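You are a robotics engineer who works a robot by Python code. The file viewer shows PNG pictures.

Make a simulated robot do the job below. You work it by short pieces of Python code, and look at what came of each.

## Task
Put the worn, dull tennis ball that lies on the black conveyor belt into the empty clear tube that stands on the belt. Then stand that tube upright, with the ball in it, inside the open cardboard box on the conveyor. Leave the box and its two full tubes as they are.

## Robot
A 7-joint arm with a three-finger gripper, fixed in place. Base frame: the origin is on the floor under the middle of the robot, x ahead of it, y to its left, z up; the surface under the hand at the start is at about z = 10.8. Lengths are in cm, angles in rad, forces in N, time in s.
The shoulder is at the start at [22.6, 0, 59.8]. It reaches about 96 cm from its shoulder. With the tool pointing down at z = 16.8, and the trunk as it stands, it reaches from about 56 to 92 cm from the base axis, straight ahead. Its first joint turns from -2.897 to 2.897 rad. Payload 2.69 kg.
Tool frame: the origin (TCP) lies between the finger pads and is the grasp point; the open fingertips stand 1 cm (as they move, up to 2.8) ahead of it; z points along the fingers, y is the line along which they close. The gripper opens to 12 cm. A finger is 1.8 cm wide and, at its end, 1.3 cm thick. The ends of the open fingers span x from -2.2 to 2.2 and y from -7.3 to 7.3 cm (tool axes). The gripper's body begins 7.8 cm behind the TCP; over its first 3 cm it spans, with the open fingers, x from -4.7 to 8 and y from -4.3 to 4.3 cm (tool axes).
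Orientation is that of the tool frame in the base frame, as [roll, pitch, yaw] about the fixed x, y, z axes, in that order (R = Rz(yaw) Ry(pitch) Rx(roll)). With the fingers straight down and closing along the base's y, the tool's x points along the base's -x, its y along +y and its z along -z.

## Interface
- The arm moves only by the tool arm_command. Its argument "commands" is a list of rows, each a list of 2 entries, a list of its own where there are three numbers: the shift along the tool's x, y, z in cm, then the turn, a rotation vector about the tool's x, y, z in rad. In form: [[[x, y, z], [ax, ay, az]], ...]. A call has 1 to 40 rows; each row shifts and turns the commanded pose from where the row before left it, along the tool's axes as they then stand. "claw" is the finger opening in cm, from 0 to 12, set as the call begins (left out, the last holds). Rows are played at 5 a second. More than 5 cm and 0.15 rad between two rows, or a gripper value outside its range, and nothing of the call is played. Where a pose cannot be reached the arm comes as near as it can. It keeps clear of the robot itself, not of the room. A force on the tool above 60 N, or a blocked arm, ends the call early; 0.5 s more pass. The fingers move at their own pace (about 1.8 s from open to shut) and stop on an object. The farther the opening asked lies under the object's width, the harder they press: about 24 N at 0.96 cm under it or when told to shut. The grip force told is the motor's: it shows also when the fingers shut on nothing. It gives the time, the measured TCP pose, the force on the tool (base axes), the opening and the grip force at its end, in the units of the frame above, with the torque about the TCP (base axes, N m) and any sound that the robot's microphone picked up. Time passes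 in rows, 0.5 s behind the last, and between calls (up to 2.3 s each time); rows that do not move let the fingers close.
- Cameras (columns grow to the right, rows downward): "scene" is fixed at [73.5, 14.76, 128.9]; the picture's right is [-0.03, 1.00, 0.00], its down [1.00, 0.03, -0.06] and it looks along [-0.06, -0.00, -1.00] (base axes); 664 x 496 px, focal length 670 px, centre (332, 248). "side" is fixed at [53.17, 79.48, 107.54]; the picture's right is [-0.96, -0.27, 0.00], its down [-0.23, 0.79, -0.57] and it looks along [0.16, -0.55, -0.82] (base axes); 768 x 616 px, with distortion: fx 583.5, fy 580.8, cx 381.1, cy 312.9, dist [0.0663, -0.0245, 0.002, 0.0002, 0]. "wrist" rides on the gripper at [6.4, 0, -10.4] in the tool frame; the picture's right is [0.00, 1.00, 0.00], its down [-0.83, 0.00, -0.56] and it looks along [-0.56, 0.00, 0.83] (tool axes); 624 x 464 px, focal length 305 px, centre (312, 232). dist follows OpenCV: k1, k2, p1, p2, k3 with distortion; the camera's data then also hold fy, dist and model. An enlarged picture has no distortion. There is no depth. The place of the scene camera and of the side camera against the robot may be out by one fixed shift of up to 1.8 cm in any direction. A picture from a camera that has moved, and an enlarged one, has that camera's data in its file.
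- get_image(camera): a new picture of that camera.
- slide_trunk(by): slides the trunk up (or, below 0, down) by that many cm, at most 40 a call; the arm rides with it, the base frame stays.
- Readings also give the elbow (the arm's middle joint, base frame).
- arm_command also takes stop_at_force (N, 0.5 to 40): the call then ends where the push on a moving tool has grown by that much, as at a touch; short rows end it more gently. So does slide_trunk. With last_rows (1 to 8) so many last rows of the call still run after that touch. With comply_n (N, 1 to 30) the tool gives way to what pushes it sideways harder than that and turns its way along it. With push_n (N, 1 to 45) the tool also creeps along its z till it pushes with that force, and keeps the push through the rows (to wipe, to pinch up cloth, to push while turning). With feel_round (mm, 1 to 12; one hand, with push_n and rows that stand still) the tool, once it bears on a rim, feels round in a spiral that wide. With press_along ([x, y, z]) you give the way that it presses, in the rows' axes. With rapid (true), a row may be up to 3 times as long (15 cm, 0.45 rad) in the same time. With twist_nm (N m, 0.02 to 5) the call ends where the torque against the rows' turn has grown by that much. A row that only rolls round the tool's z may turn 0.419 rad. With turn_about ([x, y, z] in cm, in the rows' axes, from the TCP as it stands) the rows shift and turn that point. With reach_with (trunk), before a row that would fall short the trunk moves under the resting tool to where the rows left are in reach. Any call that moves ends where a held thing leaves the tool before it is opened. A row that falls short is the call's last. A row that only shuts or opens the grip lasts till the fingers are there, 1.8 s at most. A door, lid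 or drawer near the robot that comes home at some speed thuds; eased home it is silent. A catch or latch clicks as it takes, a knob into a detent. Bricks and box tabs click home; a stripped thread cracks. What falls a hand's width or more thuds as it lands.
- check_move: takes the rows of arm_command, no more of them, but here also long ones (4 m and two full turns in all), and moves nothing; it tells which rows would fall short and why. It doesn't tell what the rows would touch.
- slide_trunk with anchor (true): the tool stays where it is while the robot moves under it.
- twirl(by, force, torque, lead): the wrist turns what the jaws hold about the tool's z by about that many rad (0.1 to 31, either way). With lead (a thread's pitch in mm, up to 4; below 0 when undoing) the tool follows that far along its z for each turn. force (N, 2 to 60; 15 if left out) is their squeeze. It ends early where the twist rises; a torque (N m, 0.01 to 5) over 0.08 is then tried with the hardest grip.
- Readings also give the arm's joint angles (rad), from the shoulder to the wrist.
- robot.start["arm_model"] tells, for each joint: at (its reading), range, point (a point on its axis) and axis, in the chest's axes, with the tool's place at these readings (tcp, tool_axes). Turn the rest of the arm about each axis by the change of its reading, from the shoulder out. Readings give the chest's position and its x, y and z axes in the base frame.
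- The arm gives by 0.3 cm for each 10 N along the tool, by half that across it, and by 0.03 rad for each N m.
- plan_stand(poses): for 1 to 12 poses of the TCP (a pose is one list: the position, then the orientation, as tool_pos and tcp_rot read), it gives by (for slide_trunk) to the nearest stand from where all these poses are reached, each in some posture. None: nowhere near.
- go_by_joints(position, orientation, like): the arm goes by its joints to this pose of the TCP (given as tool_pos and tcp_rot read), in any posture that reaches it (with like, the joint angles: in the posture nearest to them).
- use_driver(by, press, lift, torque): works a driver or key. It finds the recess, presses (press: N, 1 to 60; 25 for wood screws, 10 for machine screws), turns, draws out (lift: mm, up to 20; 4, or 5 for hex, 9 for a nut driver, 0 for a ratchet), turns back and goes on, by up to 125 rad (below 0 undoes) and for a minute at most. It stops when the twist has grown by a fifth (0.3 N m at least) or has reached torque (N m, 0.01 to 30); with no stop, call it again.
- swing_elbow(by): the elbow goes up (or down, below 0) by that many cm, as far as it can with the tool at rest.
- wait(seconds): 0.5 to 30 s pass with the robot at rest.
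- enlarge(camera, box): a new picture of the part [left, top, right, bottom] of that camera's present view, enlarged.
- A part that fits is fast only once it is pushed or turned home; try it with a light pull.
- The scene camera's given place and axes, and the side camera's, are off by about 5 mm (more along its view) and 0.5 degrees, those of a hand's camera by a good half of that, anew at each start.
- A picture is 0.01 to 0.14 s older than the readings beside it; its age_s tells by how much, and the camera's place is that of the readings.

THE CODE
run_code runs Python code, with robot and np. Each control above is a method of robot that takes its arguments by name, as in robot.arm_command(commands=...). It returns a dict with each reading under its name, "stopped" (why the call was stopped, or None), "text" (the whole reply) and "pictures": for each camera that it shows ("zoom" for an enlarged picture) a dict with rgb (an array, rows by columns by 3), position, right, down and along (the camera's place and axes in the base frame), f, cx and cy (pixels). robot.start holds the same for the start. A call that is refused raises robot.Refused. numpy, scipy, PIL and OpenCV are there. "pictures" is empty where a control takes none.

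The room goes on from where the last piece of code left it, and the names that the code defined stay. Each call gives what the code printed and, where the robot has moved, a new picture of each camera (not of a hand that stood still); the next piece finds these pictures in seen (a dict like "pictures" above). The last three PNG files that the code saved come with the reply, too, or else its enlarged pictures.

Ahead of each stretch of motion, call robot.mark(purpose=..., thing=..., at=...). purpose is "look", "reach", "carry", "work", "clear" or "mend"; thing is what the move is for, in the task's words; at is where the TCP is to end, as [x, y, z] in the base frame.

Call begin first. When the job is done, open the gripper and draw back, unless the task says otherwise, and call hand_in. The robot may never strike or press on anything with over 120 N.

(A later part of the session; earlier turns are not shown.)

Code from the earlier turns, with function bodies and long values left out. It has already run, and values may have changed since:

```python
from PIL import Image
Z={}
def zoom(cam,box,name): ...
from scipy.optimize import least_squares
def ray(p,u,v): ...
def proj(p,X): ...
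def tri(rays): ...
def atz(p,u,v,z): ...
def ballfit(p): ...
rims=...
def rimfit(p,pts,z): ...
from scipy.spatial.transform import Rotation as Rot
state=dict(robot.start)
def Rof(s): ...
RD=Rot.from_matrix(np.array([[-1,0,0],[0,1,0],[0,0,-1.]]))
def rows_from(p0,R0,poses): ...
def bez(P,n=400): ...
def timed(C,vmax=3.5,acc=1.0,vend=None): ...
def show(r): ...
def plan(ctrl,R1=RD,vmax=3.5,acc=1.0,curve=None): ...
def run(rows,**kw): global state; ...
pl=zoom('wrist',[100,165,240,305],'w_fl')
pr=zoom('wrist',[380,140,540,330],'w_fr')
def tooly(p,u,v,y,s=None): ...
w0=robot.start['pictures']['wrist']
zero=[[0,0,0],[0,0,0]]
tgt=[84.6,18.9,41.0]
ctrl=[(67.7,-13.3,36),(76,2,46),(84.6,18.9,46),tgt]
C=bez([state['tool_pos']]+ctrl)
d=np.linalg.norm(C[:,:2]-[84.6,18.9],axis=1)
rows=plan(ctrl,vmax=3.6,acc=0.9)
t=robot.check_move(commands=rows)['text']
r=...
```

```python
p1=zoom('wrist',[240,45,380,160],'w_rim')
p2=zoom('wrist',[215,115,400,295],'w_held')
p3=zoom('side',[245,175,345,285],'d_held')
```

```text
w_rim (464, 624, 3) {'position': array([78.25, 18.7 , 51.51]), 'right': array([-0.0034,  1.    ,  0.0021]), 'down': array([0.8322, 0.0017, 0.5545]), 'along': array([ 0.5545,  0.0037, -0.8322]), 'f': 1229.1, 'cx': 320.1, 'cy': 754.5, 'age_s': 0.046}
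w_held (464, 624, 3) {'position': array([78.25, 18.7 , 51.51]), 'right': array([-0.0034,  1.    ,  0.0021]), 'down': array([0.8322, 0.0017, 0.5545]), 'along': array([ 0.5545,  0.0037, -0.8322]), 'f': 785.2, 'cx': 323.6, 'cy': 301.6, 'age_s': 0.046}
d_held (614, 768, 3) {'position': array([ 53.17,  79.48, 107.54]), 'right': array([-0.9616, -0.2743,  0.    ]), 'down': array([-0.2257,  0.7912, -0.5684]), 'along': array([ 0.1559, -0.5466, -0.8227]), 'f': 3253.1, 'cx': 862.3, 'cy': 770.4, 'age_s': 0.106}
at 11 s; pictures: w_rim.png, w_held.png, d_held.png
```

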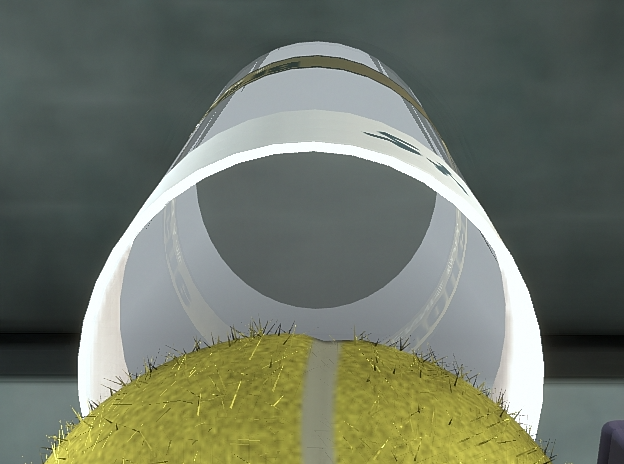

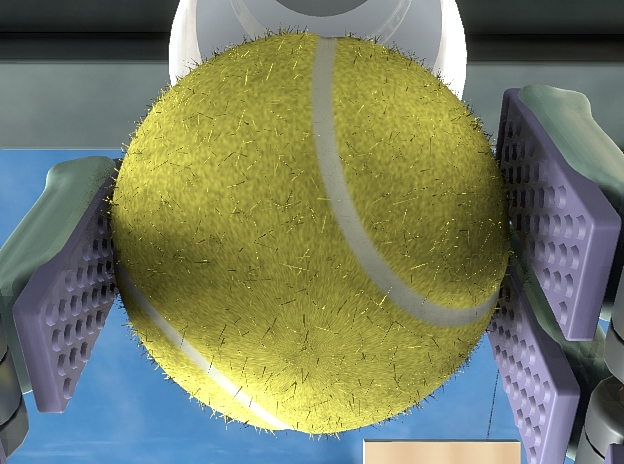

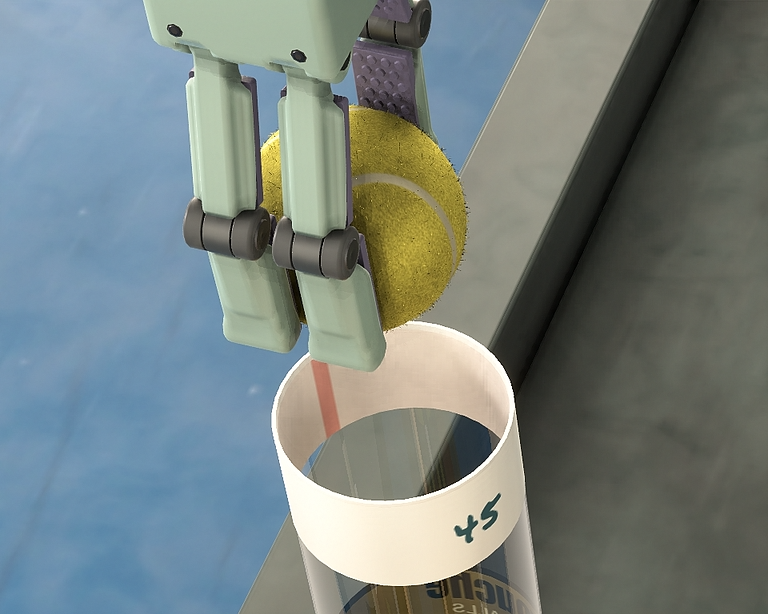

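```python
im=p1['rgb'].astype(int)
wh=(im.min(-1)>235)
pts=[]
# outer edge: sides by rows, top by columns
for v in range(260,400,10):
    u=np.where(wh[v])[0]
    if len(u): 
        if u.min()<200: pts.append((u.min(),v+.5))
        if u.max()>420: pts.append((u.max()+1,v+.5))
for u in range(200,400,15):
    v=np.where(wh[:260,u])[0]
    if len(v): pts.append((u+.5,v.min()))
print(pts)
for z in(31.5,32,32.3,32.6,33): print(z,rimfit(p1,pts,z), rimfit(Z['w_tube'],rims['w_tube'],z)[0])
def cone(p,pts):
    D=np.array([ray(p,*q)[1] for q in pts])
    def f(x):
        a=x[:3]/np.linalg.norm(x[:3]);return np.append(np.arccos(np.clip(D@a,-1,1))-x[3],np.linalg.norm(x[:3])-1)
    s=least_squares(f,np.append(D.mean(0),0.03));a=s.x[:3]/np.linalg.norm(s.x[:3])
    return (np.array(p['position']),a),s.x[3]
bh=ballfit(p2);cb=bh[0][0]+bh[0][1]*3.31/np.sin(bh[1]);print('held ball',cb,cb-state['tool_pos'])
bs=cone(p3,[(262,152),(352,106),(410,124),(450,164),(467,215),(455,270),(425,309),(390,330)]);print('side ball',bs,bs[0][0]+bs[0][1]*3.3/np.sin(bs[1]))
o,d=bs[0]
for z in(38,38.3,38.6): print(o+d*(z-o[2])/d[2])
for q in[(507,90),(579,330)]:print(tooly(p2,*q,3.26))
for q in[(118,160)]:print(tooly(p2,*q,-3.26))
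```

```text
[(np.int64(107), 260.5), (np.int64(514), 260.5), (np.int64(102), 270.5), (np.int64(519), 270.5), (np.int64(97), 280.5), (np.int64(523), 280.5), (np.int64(93), 290.5), (np.int64(528), 290.5), (np.int64(90), 300.5), (np.int64(531), 300.5), (np.int64(87), 310.5), (np.int64(534), 310.5), (np.int64(84), 320.5), (np.int64(537), 320.5), (np.int64(82), 330.5), (np.int64(540), 330.5), (np.int64(81), 340.5), (np.int64(541), 340.5), (np.int64(79), 350.5), (np.int64(542), 350.5), (np.int64(78), 360.5), (np.int64(543), 360.5), (np.int64(78), 370.5), (np.int64(544), 370.5), (np.int64(78), 380.5), (np.int64(543), 380.5), (np.int64(79), 390.5), (np.int64(543), 390.5), (200.5, np.int64(169)), (215.5, np.int64(162)), (230.5, np.int64(156)), (245.5, np.int64(151)), (260.5, np.int64(148)), (275.5, np.int64(144)), (290.5, np.int64(143)), (305.5, np.int64(142)), (320.5, np.int64(142)), (335.5, np.int64(144)), (350.5, np.int64(145)), (365.5, np.int64(149)), (380.5, np.int64(153)), (395.5, np.int64(158))]
31.5 (array([84.56942271, 18.61466887,  3.79658823]), np.float64(0.011475117601945417)) [85.01010257 18.74054435  3.77777437]
32 (array([84.41151609, 18.61680108,  3.70172096]), np.float64(0.011188383028396753)) [84.46509942 18.61425122  3.71894886]
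32.3 (array([84.31677212, 18.61808041,  3.6448006 ]), np.float64(0.011016342283593161)) [84.13809753 18.53847535  3.68365355]
32.6 (array([84.22202815, 18.61935974,  3.58788023]), np.float64(0.010844301542959123)) [83.81109563 18.46269948  3.64835824]
33 (array([84.09570286, 18.6210655 ,  3.51198642]), np.float64(0.010614913884551047)) [83.37509311 18.36166498  3.60129783]
held ball [84.75953548 18.53218272 39.77222436] [ 0.06953548 -0.23781728 -1.32777564]
side ball ((array([ 53.17,  79.48, 107.54]), array([ 0.33555709, -0.62114489, -0.70822346])), np.float64(0.033505794287982484)) [86.22534598 18.2917264  37.77371601]
[86.11813237 18.49018797 38.        ]
[85.97599202 18.75330191 38.3       ]
[85.83385168 19.01641586 38.6       ]
[1.79 3.26 3.42]
[ 0.55  3.26 -2.2 ]
[ 1.44 -3.26  1.09]
at 11 s; pictures: none, as the robot has not moved
```

```python
tgt=[84.33,18.92,35.1]
robot.mark(purpose='carry',thing='worn, dull tennis ball',at=tgt)
rows=plan([(84.33,18.92,39.5),(84.33,18.92,37.5),tgt],vmax=1.0,acc=0.5)
r=run(rows,stop_at_force=4)
p3=zoom('side',[245,190,345,300],'d_held2')
p2=zoom('wrist',[200,100,420,300],'w_held2')
```

```text
{'stopped': None, 'time': 13.6, 'tool_pos': [84.29, 18.88, 35.03], 'tcp_rot': [-3.141, -0.002, 3.141], 'force': [0.1, -0.3, -0.8], 'ft_torque': [0.01, 0.0, 0.02], 'gripper_width': 6.51, 'grasp_force': 12.4, 'joint angles': [-0.864, 1.58, 1.63, 1.134, -1.604, -1.522, -0.269], 'elbow': [48.8, 25.21, 60.39], 'chest position': [12.61, 0.05, 60.2]}
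[]
d_held2 (614, 768, 3) {'position': array([ 53.17,  79.48, 107.54]), 'right': array([-0.9616, -0.2743,  0.    ]), 'down': array([-0.2257,  0.7912, -0.5684]), 'along': array([ 0.1559, -0.5466, -0.8227]), 'f': 3250.7, 'cx': 862.0, 'cy': 686.5, 'age_s': 0.079}
w_held2 (464, 624, 3) {'position': array([77.8 , 18.92, 45.49]), 'right': array([-0.0053,  1.    , -0.0013]), 'down': array([0.8311, 0.0051, 0.5561]), 'along': array([ 0.5561,  0.0019, -0.8311]), 'f': 706.7, 'cx': 316.6, 'cy': 306.2, 'age_s': 0.019}
at 14 s; pictures: scene, wrist, side, d_held2.png, w_held2.png
```

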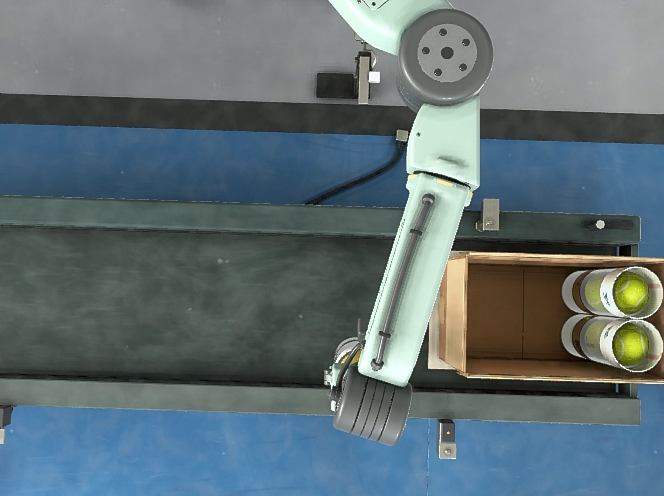

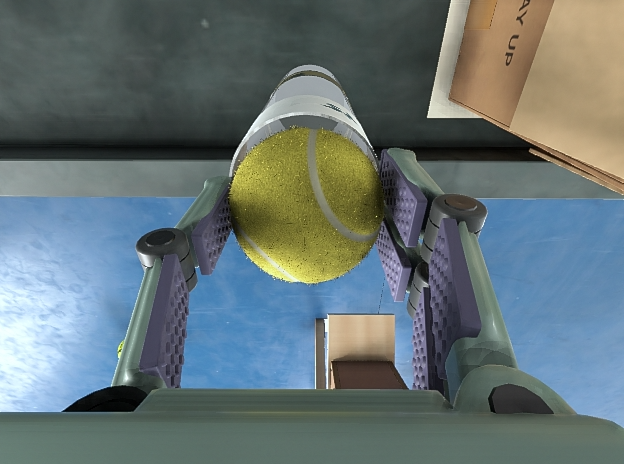

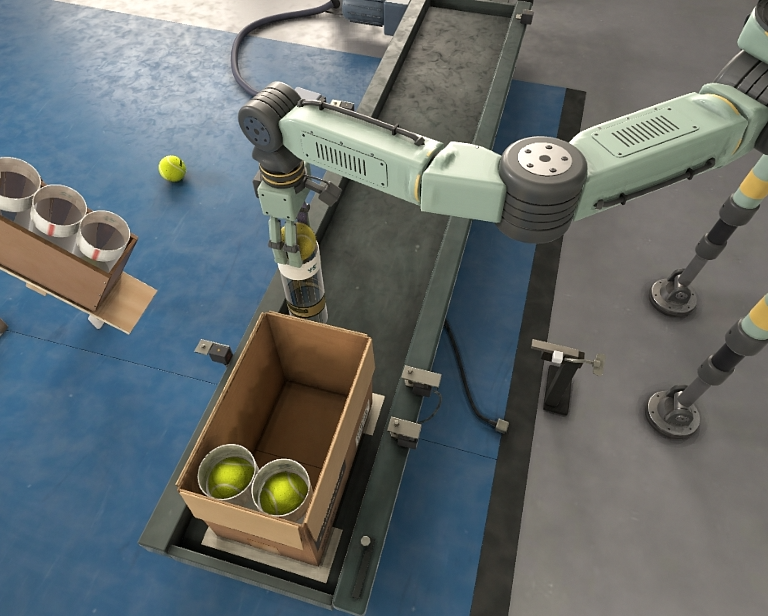

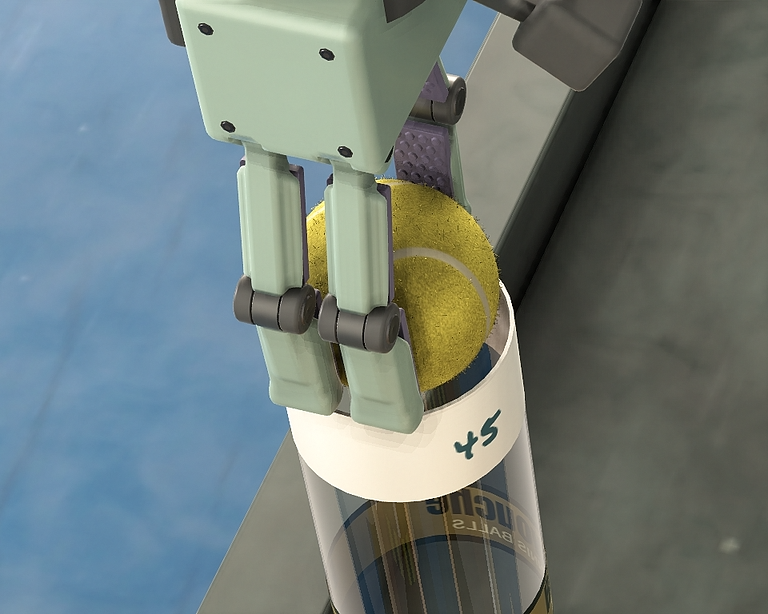

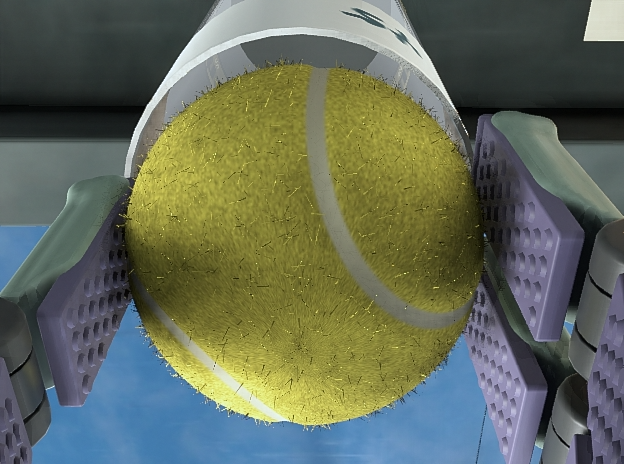

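```python
pts2=[(125,170),(131,132),(146,100),(170,75),(200,53),(250,33),(300,27),(350,33),(400,53),(440,88),(460,118)]
for z in(31.7,32,32.3): print(z,rimfit(p2,pts2,z))
bh=ballfit(p2);cb=bh[0][0]+bh[0][1]*3.31/np.sin(bh[1]);print('held ball',cb,cb-state['tool_pos'])
```

```text
31.7 (array([84.5771304 , 18.59559856,  3.81172069]), np.float64(0.05027130775441924))
32 (array([84.42969464, 18.60265588,  3.7287971 ]), np.float64(0.04917766074561314))
32.3 (array([84.28225888, 18.6097132 ,  3.64587352]), np.float64(0.048084013744214005))
held ball [84.34568628 18.70469307 33.70865491] [ 0.05568628 -0.17530693 -1.32134509]
at 14 s; pictures: none, as the robot has not moved
```

```python
robot.mark(purpose='clear',thing='worn, dull tennis ball',at=state['tool_pos'])
r=run([zero]*3,claw=9.8)
print(r['text'])
p2=zoom('wrist',[190,40,430,260],'w_in')
p3=zoom('side',[245,215,345,335],'d_in')
```

```text
{'stopped': None, 'time': 14.8, 'tool_pos': [84.29, 18.89, 35.03], 'tcp_rot': [-3.141, -0.002, 3.141], 'force': [0.1, 0.1, 0.4], 'ft_torque': [-0.02, 0.01, 0.0], 'gripper_width': 9.8, 'grasp_force': 0.0, 'joint angles': [-0.864, 1.58, 1.63, 1.134, -1.604, -1.522, -0.269], 'elbow': [48.8, 25.21, 60.39], 'chest position': [12.61, 0.05, 60.2]}
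['heard: thud']
time: 14.8
tool_pos: [84.29, 18.89, 35.03]
tcp_rot: [-3.141, -0.002, 3.141]
force: [0.1, 0.1, 0.4]
mean force: [0.16, 0.03, -0.01]
ft_torque: [-0.02, 0.01, 0.0]
gripper_width: 9.8
grasp_force: 0.0
joint angles: [-0.864, 1.58, 1.63, 1.134, -1.604, -1.522, -0.269]
elbow: [48.8, 25.21, 60.39]
joints allow a turn about the tool's z of: [3.142, -2.793]
trunk travel left (down, up): [-17.9, 43.4]
chest position: [12.61, 0.05, 60.2]
chest axes: [[1.0, 0.0, 0.0], [0.0, 1.0, 0.0], [0.0, 0.0, 1.0]]
heard: thud
w_in (464, 624, 3) {'position': array([77.8 , 18.92, 45.48]), 'right': array([-0.0053,  1.    , -0.0013]), 'down': array([0.8311, 0.0052, 0.5562]), 'along': array([ 0.5562,  0.0019, -0.8311]), 'f': 642.5, 'cx': 316.2, 'cy': 404.9, 'age_s': 0.018}
d_in (614, 768, 3) {'position': array([ 53.17,  79.48, 107.54]), 'right': array([-0.9616, -0.2743,  0.    ]), 'down': array([-0.2257,  0.7912, -0.5684]), 'along': array([ 0.1559, -0.5466, -0.8227]), 'f': 2977.6, 'cx': 822.0, 'cy': 501.2, 'age_s': 0.112}
at 16 s; pictures: scene, wrist, side, w_in.png, d_in.png
```

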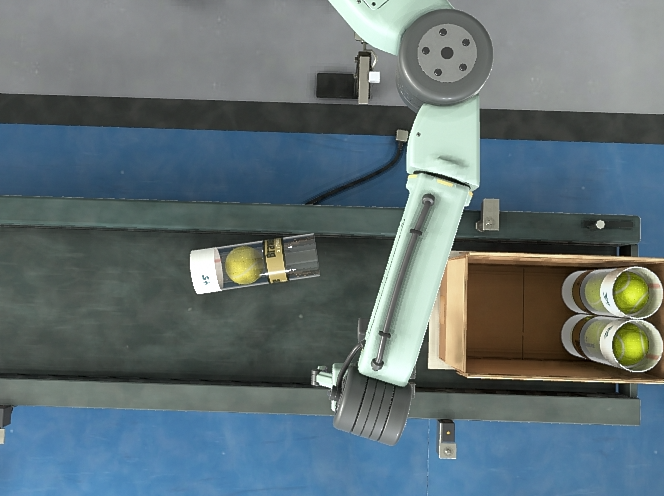

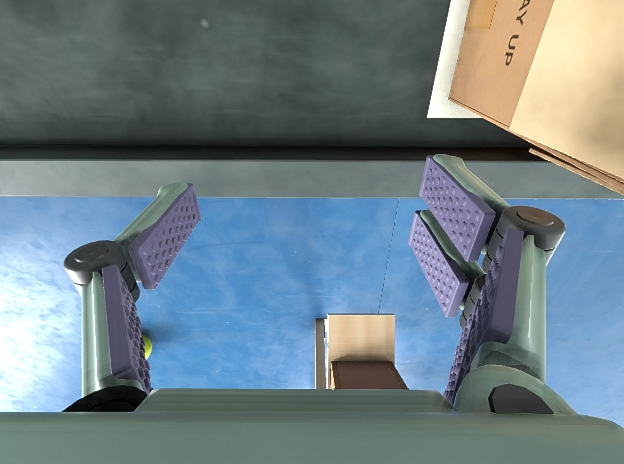

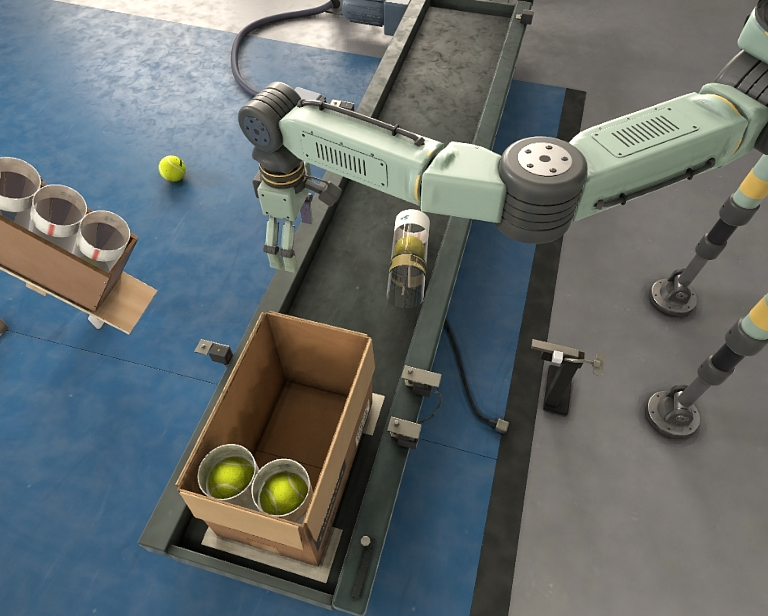

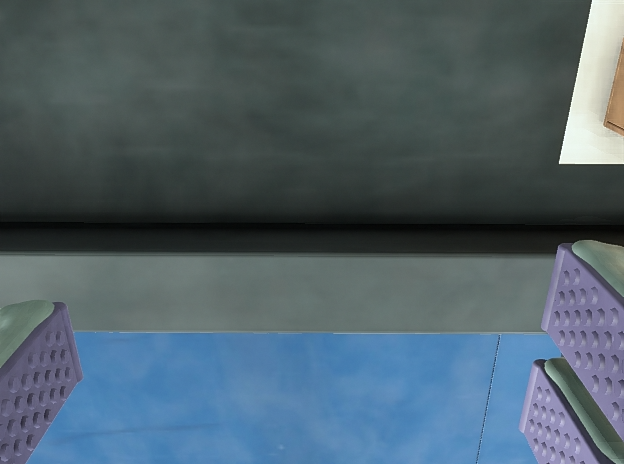

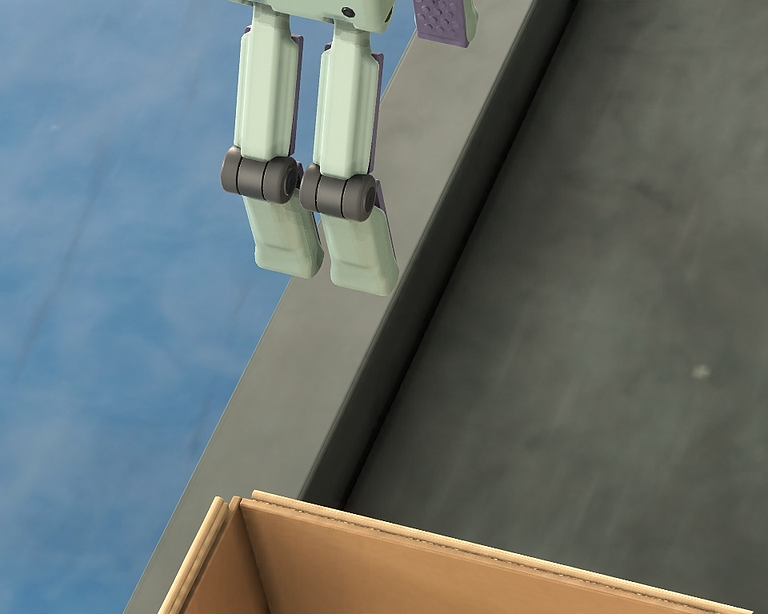

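```python
r=robot.get_image(camera='scene');print(r['text'])
Image.fromarray(r['pictures']['scene']['rgb']).save('now.png')
zoom('scene',[170,200,340,325],'s_ly')
zoom('side',[350,195,470,320],'d_ly')
```

```text
taken
s_ly (496, 664, 3) {'position': array([ 73.5 ,  14.76, 128.9 ]), 'right': array([-0.0327,  0.9995,  0.    ]), 'down': array([ 0.9976,  0.0326, -0.0613]), 'along': array([-0.0613, -0.002 , -0.9981]), 'f': 2618.1, 'cx': 632.8, 'cy': 191.4, 'age_s': 0.076}
d_ly (614, 768, 3) {'position': array([ 53.17,  79.48, 107.54]), 'right': array([-0.9616, -0.2743,  0.    ]), 'down': array([-0.2257,  0.7912, -0.5684]), 'along': array([ 0.1559, -0.5466, -0.8227]), 'f': 2860.4, 'cx': 242.5, 'cy': 579.4, 'age_s': 0.112}
at 16 s; pictures: now.png, s_ly.png, d_ly.png
```

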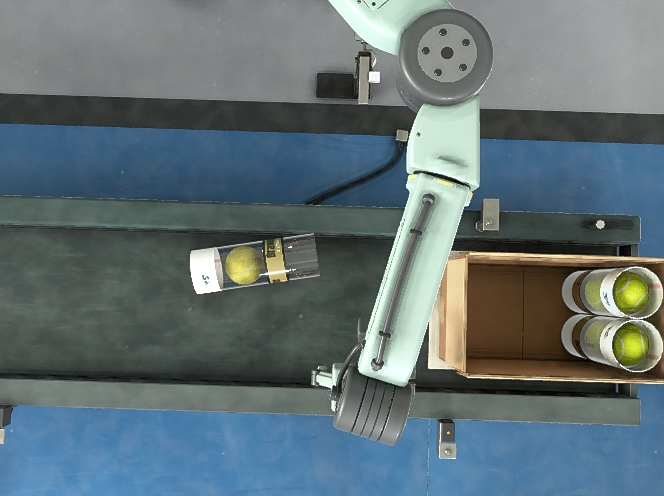

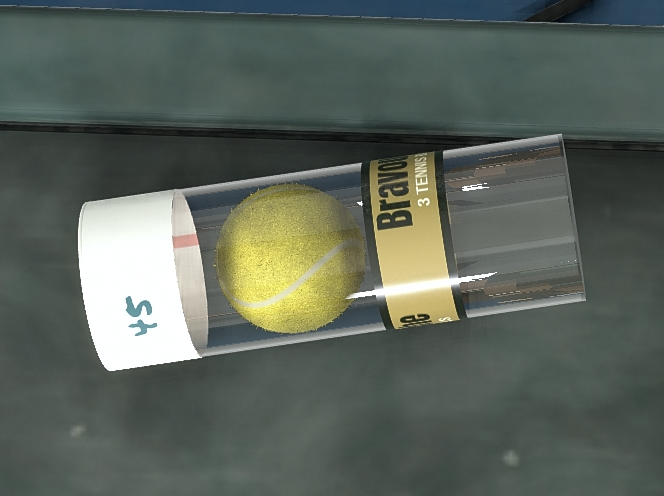

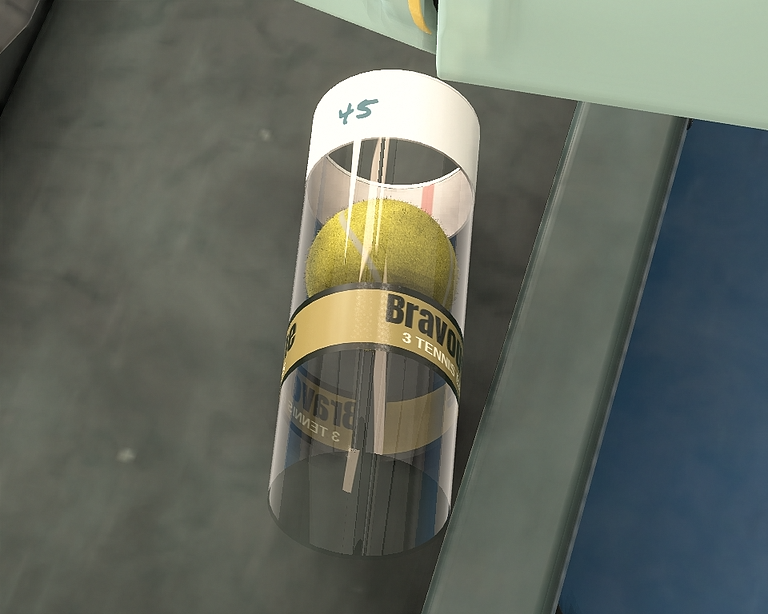

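```python
SH=np.array([-1.02,-0.38,1.42])   # fixed cameras -> robot frame
print('shift from ball',np.array([67.68,-13.28,14.02])-np.array([68.63,-13.15,12.55]),'from rim',np.array([84.38,18.8,32.05])-np.array([85.63,19.28,30.7]))
ps=Z['s_ly'];zc=9.3+3.7
E=[atz(ps,*q,zc) for q in[(82,203),(110,371),(562,134),(586,300)]]
Mf=(E[0]+E[1])/2;Bf=(E[2]+E[3])/2
print(Mf,Bf,np.linalg.norm(Mf-Bf),np.linalg.norm(E[0]-E[1]),np.linalg.norm(E[2]-E[3]))
print('side check',atz(Z['d_ly'],359,503,zc),atz(Z['d_ly'],394,128,zc))
M=Mf+SH;Bt=Bf+SH;a=(Bt-M)/np.linalg.norm(Bt-M);print(M,Bt,a)
# rail inner top edge from two wrist views
w0=robot.start['pictures']['wrist']
def plane(p,q1,q2):
    o,d1=ray(p,*q1);_,d2=ray(p,*q2);n=np.cross(d1,d2);return n/np.linalg.norm(n),o
for z in(12,13,14,15): print(z,atz(Z['w_ball'],300,41,z),atz(ps,300,126,z-SH[2])+SH,atz(Z['d_ly'],509,350,z-SH[2])+SH)
k=np.array([0,0,1.])
def grip(al,opt):
    al=np.radians(al);z=np.cos(al)*a-np.sin(al)*k;x=np.sin(al)*a+np.cos(al)*k
    if opt=='B':x=-x
    return Rot.from_matrix(np.stack([x,np.cross(z,x),z],1))
def final(al,opt,lean):
    al=np.radians(al);h=np.array([np.cos(np.radians(lean)),np.sin(np.radians(lean)),0])
    z=-np.cos(al)*k-np.sin(al)*h;x=-np.sin(al)*k+np.cos(al)*h
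    if opt=='B':x=-x
    return Rot.from_matrix(np.stack([x,np.cross(z,x),z],1))
G=M+3*a
for al,opt in[(20,'A'),(25,'A'),(30,'A'),(40,'A'),(40,'B'),(45,'B')]:
    Rg=grip(al,opt);zt=Rg.apply([0,0,1])
    ps_=[(np.array(state['tool_pos'])+[0,-10,0],RD),(G-9*zt+[0,0,4],Rg),(G,Rg)]
    print(al,opt,robot.check_move(commands=rows_from(state['tool_pos'],Rof(state),ps_))['text'])
```

```text
shift from ball [-0.95 -0.13  1.47] from rim [-1.25 -0.48  1.35]
[71.387783   -9.07889616 13.        ] [67.59620852 11.95852377 13.        ] 21.376367192236955 7.550584665693471 7.44559012093652
side check [67.54253542 11.70490849 13.        ] [71.30243895 -8.99639401 13.        ]
[70.367783   -9.45889616 14.42      ] [66.57620852 11.57852377 14.42      ] [-0.17737226  0.98414383  0.        ]
12 [ 63.51586492 -13.14247979  12.        ] [62.7368351  -1.03863551 12.        ] [62.68172863 -0.20443798 12.        ]
13 [ 63.25417407 -12.68186209  13.        ] [62.81918098 -0.9083225  13.        ] [62.57310931  0.61347083 13.        ]
14 [ 62.99248321 -12.22124438  14.        ] [62.90152687 -0.77800949 14.        ] [62.46449     1.43137964 14.        ]
15 [ 62.73079236 -11.76062668  15.        ] [62.98387275 -0.64769648 15.        ] [62.35587069  2.24928845 15.        ]
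20 A every row is in reach
25 A every row is in reach
30 A every row is in reach
40 A every row is in reach
40 B every row is in reach
45 B every row is in reach
at 16 s; pictures: scene, wrist, side
```

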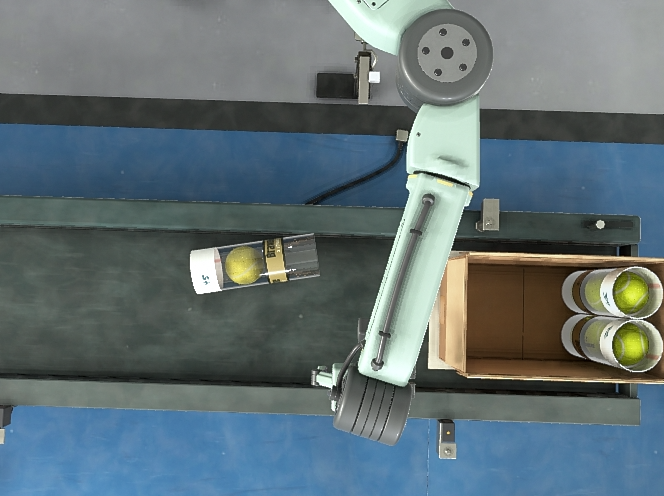

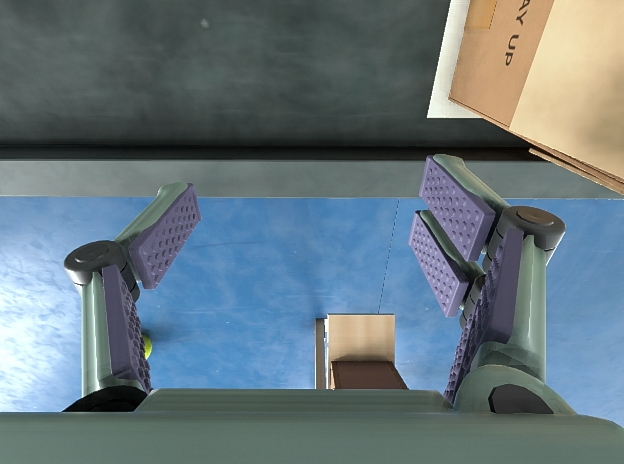

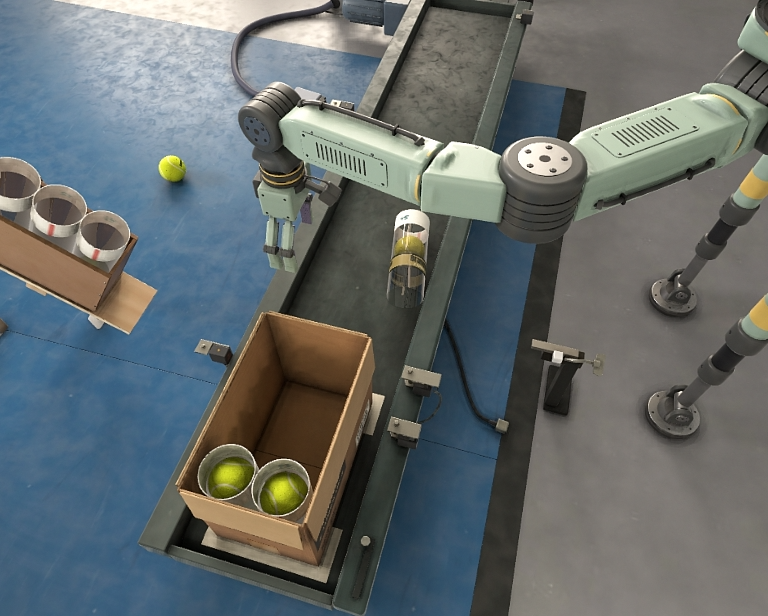

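```python
ph=zoom('side',[215,85,375,285],'d_hand')
im=Image.fromarray(ph['rgb']);from PIL import ImageDraw
dr=ImageDraw.Draw(im)
def tool2img(p,T,s=None): 
    s=s or state
    return proj(p,Rof(s).apply(T)+np.array(s['tool_pos'])-SH)
def box(dr,p,x0,x1,y0,y1,z0,z1,col):
    V=np.array([[x,y,z] for x in(x0,x1) for y in(y0,y1) for z in(z0,z1)]);U=tool2img(p,V)
    for i in range(8):
        for j in range(i):
            if bin(i^j).count('1')==1: dr.line([tuple(U[i]),tuple(U[j])],fill=col)
box(dr,ph,-4.7,8,-4.3,4.3,-10.8,-7.8,'red')
for T in[(6.4,0,-10.4),(0,0,0),(0,0,-23.5),(0,0,-16.5)]:
    u=tool2img(ph,np.array(T))[0];dr.ellipse([u[0]-3,u[1]-3,u[0]+3,u[1]+3],fill='cyan')
im.save('d_hand.png')
AM=robot.start['arm_model']
def fk(q,chest=(12.63,0,59.8)):
    R=np.eye(3);t=np.zeros(3);pts=[]
    for i in range(7):
        p=np.array(AM['point'][i]);ax=np.array(AM['axis'][i]);ax=ax/np.linalg.norm(ax)
        pts.append(R@p+t+chest)
        Ri=Rot.from_rotvec(ax*(q[i]-AM['at'][i])).as_matrix()
        t=R@(p-Ri@p)+t;R=R@Ri
    return R@np.array(AM['tcp'])+t+chest,Rot.from_matrix(R@np.array(AM['tool_axes']).T),np.array(pts)
P_,R_,pts_=fk(state['joint angles'],state['chest position']);print(P_,R_.as_euler('xyz'),pts_.round(1))
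lo,hi=np.array(AM['range']).T
def ik(p,R,q0,w=0.02):
    def f(q):
        P,Rq,_=fk(q);return np.r_[(P-p)/10,(Rq.inv()*R).as_rotvec(),w*(q-q0)]
    s=least_squares(f,np.clip(q0,lo+.011,hi-.011),bounds=(lo+.01,hi-.01));return s.x,np.abs(s.fun[:6]).max()
def track(q,p0,R0,p1,R1,n=10):
    rv=(R0.inv()*R1).as_rotvec()
    for u in np.linspace(0,1,n+1)[1:]:
        q,e=ik(p0+(p1-p0)*u,R0*Rot.from_rotvec(rv*u),q)
    return q,e
for al,opt in[(20,'A'),(25,'A'),(30,'A'),(40,'B'),(45,'B')]:
    Rg=grip(al,opt);q,e=track(np.array(state['joint angles']),np.array(state['tool_pos']),RD,G,Rg)
    print(al,opt,q.round(2),round(e,4),fk(q)[2][[3,5]].round(1).tolist())
    for lean in(180,225,270,135):
        Rf=final(al,opt,lean)
        q1,e1=track(q,G,Rg,np.array([74,15,50.]),final(al,opt,120))
        q2,e2=track(q1,np.array([74,15,50.]),final(al,opt,120),np.array([76,44,55.]),Rf)
        q3,e3=track(q2,np.array([76,44,55.]),Rf,np.array([76,44,30.]),Rf)
        print('   ',lean,q1.round(2),round(e1,3),q2.round(2),round(e2,3),q3.round(2),round(e3,3),fk(q3)[2][3].round(1))
```

```text
d_hand (614, 768, 3) {'position': array([ 53.17,  79.48, 107.54]), 'right': array([-0.9616, -0.2743,  0.    ]), 'down': array([-0.2257,  0.7912, -0.5684]), 'along': array([ 0.1559, -0.5466, -0.8227]), 'f': 1798.9, 'cx': 648.1, 'cy': 700.6, 'age_s': 0.112}
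[84.24601212 18.98610832 35.10826914] [ 3.14126486e+00 -8.87578451e-04 -3.14147181e+00] [[22.6  0.  70.2]
 [22.6  0.  60.2]
 [29.6  8.3 60.3]
 [48.7 25.1 60.3]
 [60.7 25.5 59.9]
 [84.3 19.  58.6]
 [84.3 19.  51.6]]
20 A [ 0.15  1.23  2.26  0.77 -1.37 -2.    0.36] 0.0002 [[55.0, -7.7, 45.5], [73.8, -28.3, 22.5]]
    180 [-1.26  1.62  1.3   1.67 -1.85 -1.55  0.6 ] 0.0 [-1.31  1.75  1.35  1.07 -1.7  -1.51  0.21] 0.0 [-1.37  1.42  1.56  1.19 -1.49 -1.18  0.19] 0.0 [33.2 34.2 54.4]
    225 [-1.26  1.62  1.3   1.67 -1.85 -1.55  0.6 ] 0.0 [-1.3   1.84  1.47  1.19 -1.56 -1.5  -0.7 ] 0.0 [-1.32  1.52  1.71  1.3  -1.3  -1.18 -0.83] 0.0 [34.8 34.  57.4]
    270 [-1.26  1.62  1.3   1.67 -1.85 -1.55  0.6 ] 0.0 [-1.11  1.88  1.59  0.99 -1.49 -1.68 -1.43] 0.0 [-1.14  1.56  1.78  1.12 -1.3  -1.38 -1.61] 0.0 [40.7 31.3 58.7]
    135 [-1.26  1.62  1.3   1.67 -1.85 -1.55  0.6 ] 0.0 [-1.1   1.75  1.32  0.58 -1.8  -1.75  1.21] 0.0 [-1.19  1.4   1.44  0.78 -1.68 -1.42  1.24] 0.0 [39.  31.7 54. ]
25 A [ 0.07  1.25  2.2   0.9  -1.34 -1.97  0.31] 0.0001 [[55.9, -5.2, 46.6], [73.6, -27.5, 24.4]]
    180 [-1.28  1.54  1.25  1.68 -1.83 -1.54  0.61] 0.0 [-1.37  1.69  1.27  1.17 -1.64 -1.46  0.18] 0.0 [-1.43  1.35  1.5   1.26 -1.42 -1.14  0.19] 0.0 [31.2 34.3 52.2]
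    225 [-1.28  1.54  1.25  1.68 -1.83 -1.54  0.61] 0.0 [-1.34  1.77  1.39  1.3  -1.42 -1.48 -0.76] 0.0 [-1.37  1.45  1.65  1.39 -1.13 -1.18 -0.89] 0.0 [33.1 34.3 55.2]
    270 [-1.28  1.54  1.25  1.68 -1.83 -1.54  0.61] 0.0 [-1.12  1.83  1.5   1.08 -1.32 -1.73 -1.47] 0.0 [-1.15  1.5   1.7   1.17 -1.12 -1.45 -1.66] 0.0 [40.3 31.4 56.8]
    135 [-1.28  1.54  1.25  1.68 -1.83 -1.54  0.61] 0.0 [-1.12  1.71  1.23  0.6  -1.8  -1.74  1.21] 0.0 [-1.21  1.35  1.35  0.76 -1.68 -1.43  1.29] 0.0 [38.4 31.8 52.8]
30 A [ 0.    1.29  2.17  1.01 -1.35 -1.93  0.27] 0.0001 [[56.6, -3.0, 47.9], [73.5, -26.6, 26.2]]
    180 [-1.31  1.5   1.23  1.69 -1.86 -1.5   0.64] 0.0 [-1.43  1.66  1.26  1.25 -1.64 -1.38  0.16] 0.0 [-1.48  1.32  1.49  1.32 -1.4  -1.07  0.2 ] 0.0 [29.4 34.4 51. ]
    225 [-1.31  1.5   1.23  1.69 -1.86 -1.5   0.64] 0.0 [-1.39  1.76  1.38  1.4  -1.34 -1.43 -0.82] 0.0 [-1.41  1.43  1.66  1.47 -1.02 -1.14 -0.97] 0.0 [31.8 34.6 54.5]
    270 [-1.31  1.5   1.23  1.69 -1.86 -1.5   0.64] 0.0 [-1.14  1.81  1.49  1.15 -1.22 -1.74 -1.52] 0.0 [-1.15  1.48  1.71  1.22 -1.01 -1.47 -1.71] 0.0 [40.3 31.3 56.1]
    135 [-1.31  1.5   1.23  1.69 -1.86 -1.5   0.64] 0.0 [-1.15  1.69  1.2   0.61 -1.85 -1.72  1.22] 0.0 [-1.22  1.33  1.32  0.74 -1.73 -1.42  1.34] 0.0 [37.9 31.9 52. ]
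40 B [-0.2   1.18  1.88  1.19 -1.05 -2.   -2.85] 0.0001 [[55.4, 3.3, 45.0], [73.0, -24.3, 29.6]]
    180 [-1.24  1.19  0.95  1.71 -1.69 -1.66 -2.49] 0.0 [-1.4   1.35  0.9   1.39 -1.3  -1.48 -2.97] 0.0 [-1.49  0.96  1.11  1.41 -1.09 -1.18 -2.8 ] 0.0 [28.3 30.1 40.6]
    225 [-1.24  1.19  0.95  1.71 -1.69 -1.66 -2.49] 0.0 [-0.42  1.06 -0.33  1.58  0.36 -1.86 -2.99] 0.0 [-0.23  0.64 -0.61  1.59  0.3  -1.41 -2.99] 0.0 [45.3  7.4 32.6]
    270 [-1.24  1.19  0.95  1.71 -1.69 -1.66 -2.49] 0.0 [ 0.24  1.76 -1.46  1.58  1.57 -0.93 -2.99] 0.294 [ 0.06  1.83 -2.23  1.54  1.57 -0.19 -2.99] 0.255 [58.1  0.8 66.8]
    135 [-1.24  1.19  0.95  1.71 -1.69 -1.66 -2.49] 0.0 [-1.15  1.56  0.86  0.63 -1.67 -1.77 -1.92] 0.0 [-1.18  1.2   0.96  0.66 -1.56 -1.52 -1.7 ] 0.0 [38.3 30.7 48.7]
45 B [-0.27  1.17  1.85  1.27 -1.04 -1.96 -2.86] 0.0001 [[55.1, 5.5, 44.9], [72.8, -22.9, 31.1]]
    180 [-1.26  1.14  0.94  1.71 -1.72 -1.63 -2.46] 0.0 [-1.43  1.29  0.88  1.45 -1.29 -1.41 -2.97] 0.0 [-1.52  0.9   1.09  1.44 -1.09 -1.12 -2.75] 0.0 [27.3 29.1 38.8]
    225 [-1.26  1.14  0.94  1.71 -1.72 -1.63 -2.46] 0.0 [-0.41  1.   -0.34  1.65  0.34 -1.79 -2.99] 0.0 [-0.19  0.59 -0.64  1.64  0.27 -1.32 -2.99] 0.0 [44.1  6.3 31.4]
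    270 [-1.26  1.14  0.94  1.71 -1.72 -1.63 -2.46] 0.0 [ 0.28  1.76 -1.48  1.63  1.57 -0.81 -2.99] 0.297 [ 0.06  1.83 -2.27  1.55  1.57 -0.06 -2.99] 0.244 [58.1  0.5 66.8]
    135 [-1.26  1.14  0.94  1.71 -1.72 -1.63 -2.46] 0.0 [-1.17  1.53  0.83  0.64 -1.71 -1.76 -1.91] 0.0 [-1.18  1.19  0.92  0.61 -1.62 -1.52 -1.64] 0.0 [38.4 30.5 48.4]
at 16 s; pictures: d_hand.png
```

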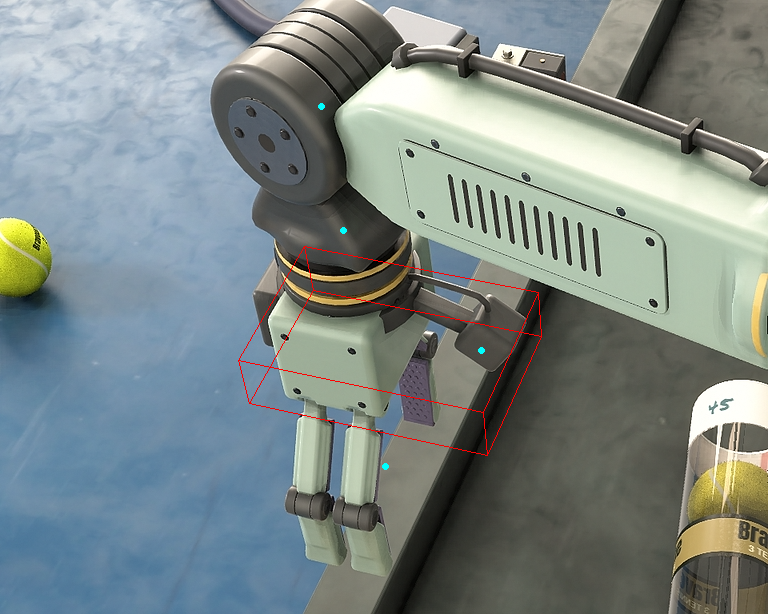

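```python
def timed_poses(P,Rs,vmax=3.5,wmax=0.13,acc=0.28):
    P=np.array(P);dl=np.linalg.norm(np.diff(P,axis=0),axis=1)/vmax
    dr=np.array([(Rs[i].inv()*Rs[i+1]).magnitude() for i in range(len(Rs)-1)])/wmax
    s=np.r_[0,np.cumsum((dl**4+dr**4)**.25+1e-9)];L=s[-1];n=2
    while True:
        i=np.arange(n);v=np.minimum(1,np.minimum(acc*(i+.7),acc*(n-1-i+.5)))
        if v.sum()>=L:break
        n+=1
    q=np.cumsum(v*L/v.sum());out=[]
    for x in q:
        f=np.interp(x,s,np.arange(len(s)));i=min(int(f),len(s)-2);t=f-i
        out.append((P[i]+(P[i+1]-P[i])*t,Rs[i]*Rot.from_rotvec((Rs[i].inv()*Rs[i+1]).as_rotvec()*t)))
    return out
def slerp(R0,R1,u): return R0*Rot.from_rotvec((R0.inv()*R1).as_rotvec()*u)
AL=25
Rg=grip(AL,'A');zt=Rg.apply([0,0,1]);G=M+2.9*a+[0,0,0.3]
pre=G-6*zt+[0,0,4.0]
p0=np.array(state['tool_pos'])
C=bez([p0,(80,6,35),pre+[1,-2,9],pre],200)
Rs=[slerp(Rof(state),Rg,u) for u in np.linspace(0,1,200)]
poses=timed_poses(C,Rs)
rows=rows_from(p0,Rof(state),poses)
print(pre,len(rows),[np.round(p,0).tolist() for p,_ in poses[::3]])
t=robot.check_move(commands=rows+rows_from(pre,Rg,[(G,Rg)]))['text'];print(t)
if 'every row' in t:
    robot.mark(purpose='mend',thing='clear tube lying on the belt, with the ball in it',at=pre.tolist())
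    r=run(rows,claw=9.2)
    print((Rof(state).inv()*Rg).as_rotvec())
```

```text
[ 70.81792659 -11.95650236  21.25570957] 19 [[84.0, 18.0, 35.0], [82.0, 13.0, 35.0], [79.0, 5.0, 33.0], [76.0, -3.0, 31.0], [73.0, -9.0, 28.0], [71.0, -12.0, 24.0], [71.0, -12.0, 21.0]]
every row is in reach
{'stopped': None, 'time': 19.8, 'tool_pos': [70.85, -12.08, 21.35], 'tcp_rot': [3.138, -1.138, 1.751], 'force': [0.4, 0.2, 0.5], 'ft_torque': [0.0, -0.01, 0.03], 'gripper_width': 9.18, 'grasp_force': 0.0, 'joint angles': [0.201, 1.391, 2.271, 0.871, -1.545, -2.011, 0.325], 'elbow': [56.37, -9.59, 51.72], 'chest position': [12.57, 0.08, 60.52]}
[]
[ 0.00188018 -0.00353741  0.0007885 ]
at 20 s; pictures: scene, wrist, side
```

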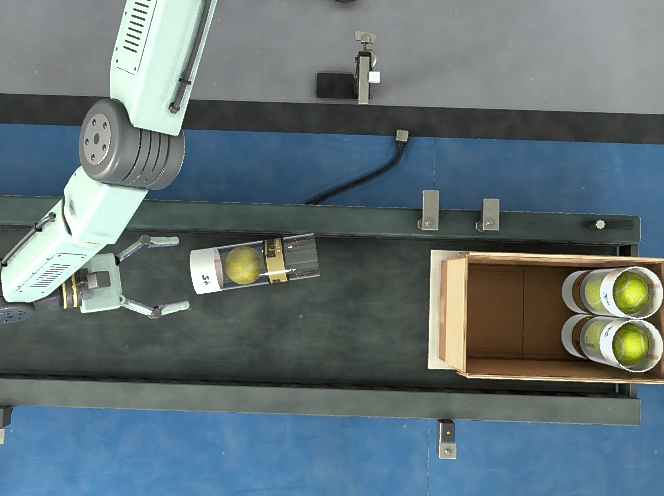

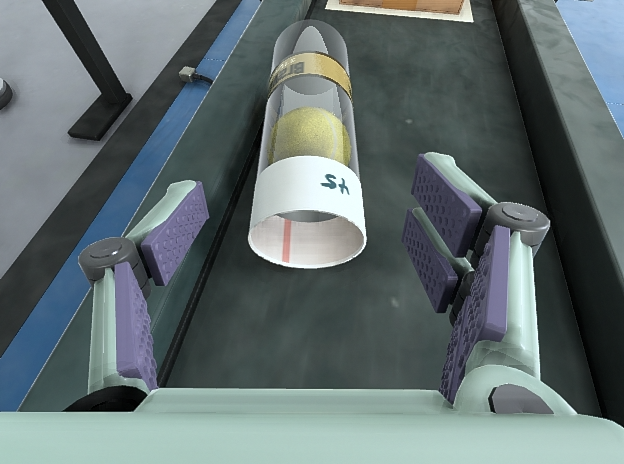

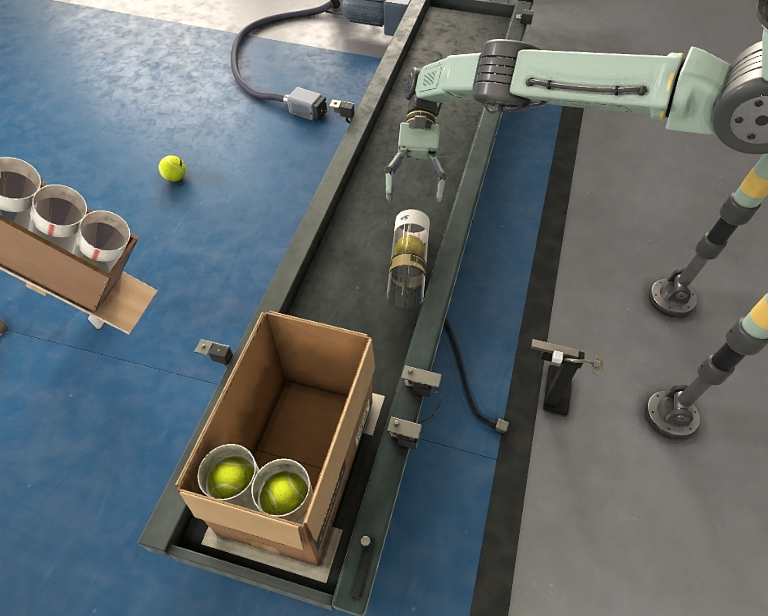

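```python
pm=zoom('wrist',[220,140,400,280],'w_mouth')
pw=seen['wrist']
def circ(c,ax,r=3.7,n=72):
    ax=ax/np.linalg.norm(ax);u=np.cross(ax,[0.3,0.1,1] if abs(ax[2])<.9 else [1,0,0]);u/=np.linalg.norm(u);v=np.cross(ax,u)
    t=np.linspace(0,2*np.pi,n)[:,None];return c+r*(np.cos(t)*u+np.sin(t)*v)
def overlay(p,curves,name,scale=1):
    im=Image.fromarray(p['rgb']);im=im.resize((im.width*scale,im.height*scale),Image.LANCZOS);dr=ImageDraw.Draw(im)
    for C_ in curves: dr.line([tuple(x*scale) for x in proj(p,C_)],fill='red')
    im.save(name)
overlay(pm,[circ(M,a)],'w_mouth.png')
overlay(pw,[circ(M,a),circ(Bt,a),np.array([[62.8,-10,13.5],[62.8,30,13.5]])],'w_all.png',2)
ps2=zoom('scene',[70,205,250,335],'s_pre')
for q in[(78,262),(181,183),(168,186)]:
    o,d=ray(pw,*q);R=Rof(state);o=R.inv().apply(o-np.array(state['tool_pos']));d=R.inv().apply(d);print(o+d*(0.9-o[0])/d[0])
```

```text
w_mouth (464, 624, 3) {'position': array([ 71.9 , -18.48,  31.43]), 'right': array([0.9836, 0.1803, 0.0059]), 'down': array([ 0.1568, -0.8385, -0.5219]), 'along': array([-0.0891,  0.5143, -0.8529]), 'f': 1009.6, 'cx': 318.6, 'cy': 304.9, 'age_s': 0.043}
s_pre (496, 664, 3) {'position': array([ 73.5 ,  14.76, 128.9 ]), 'right': array([-0.0327,  0.9995,  0.    ]), 'down': array([ 0.9976,  0.0326, -0.0613]), 'along': array([-0.0613, -0.002 , -0.9981]), 'f': 2472.7, 'cx': 966.5, 'cy': 166.8, 'age_s': 0.1}
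[ 0.9        -6.68058648 -3.43314658]
[ 0.9        -5.67919448  1.8838728 ]
[ 0.9        -6.11491648  1.57868733]
at 20 s; pictures: w_mouth.png, w_all.png, s_pre.png
```

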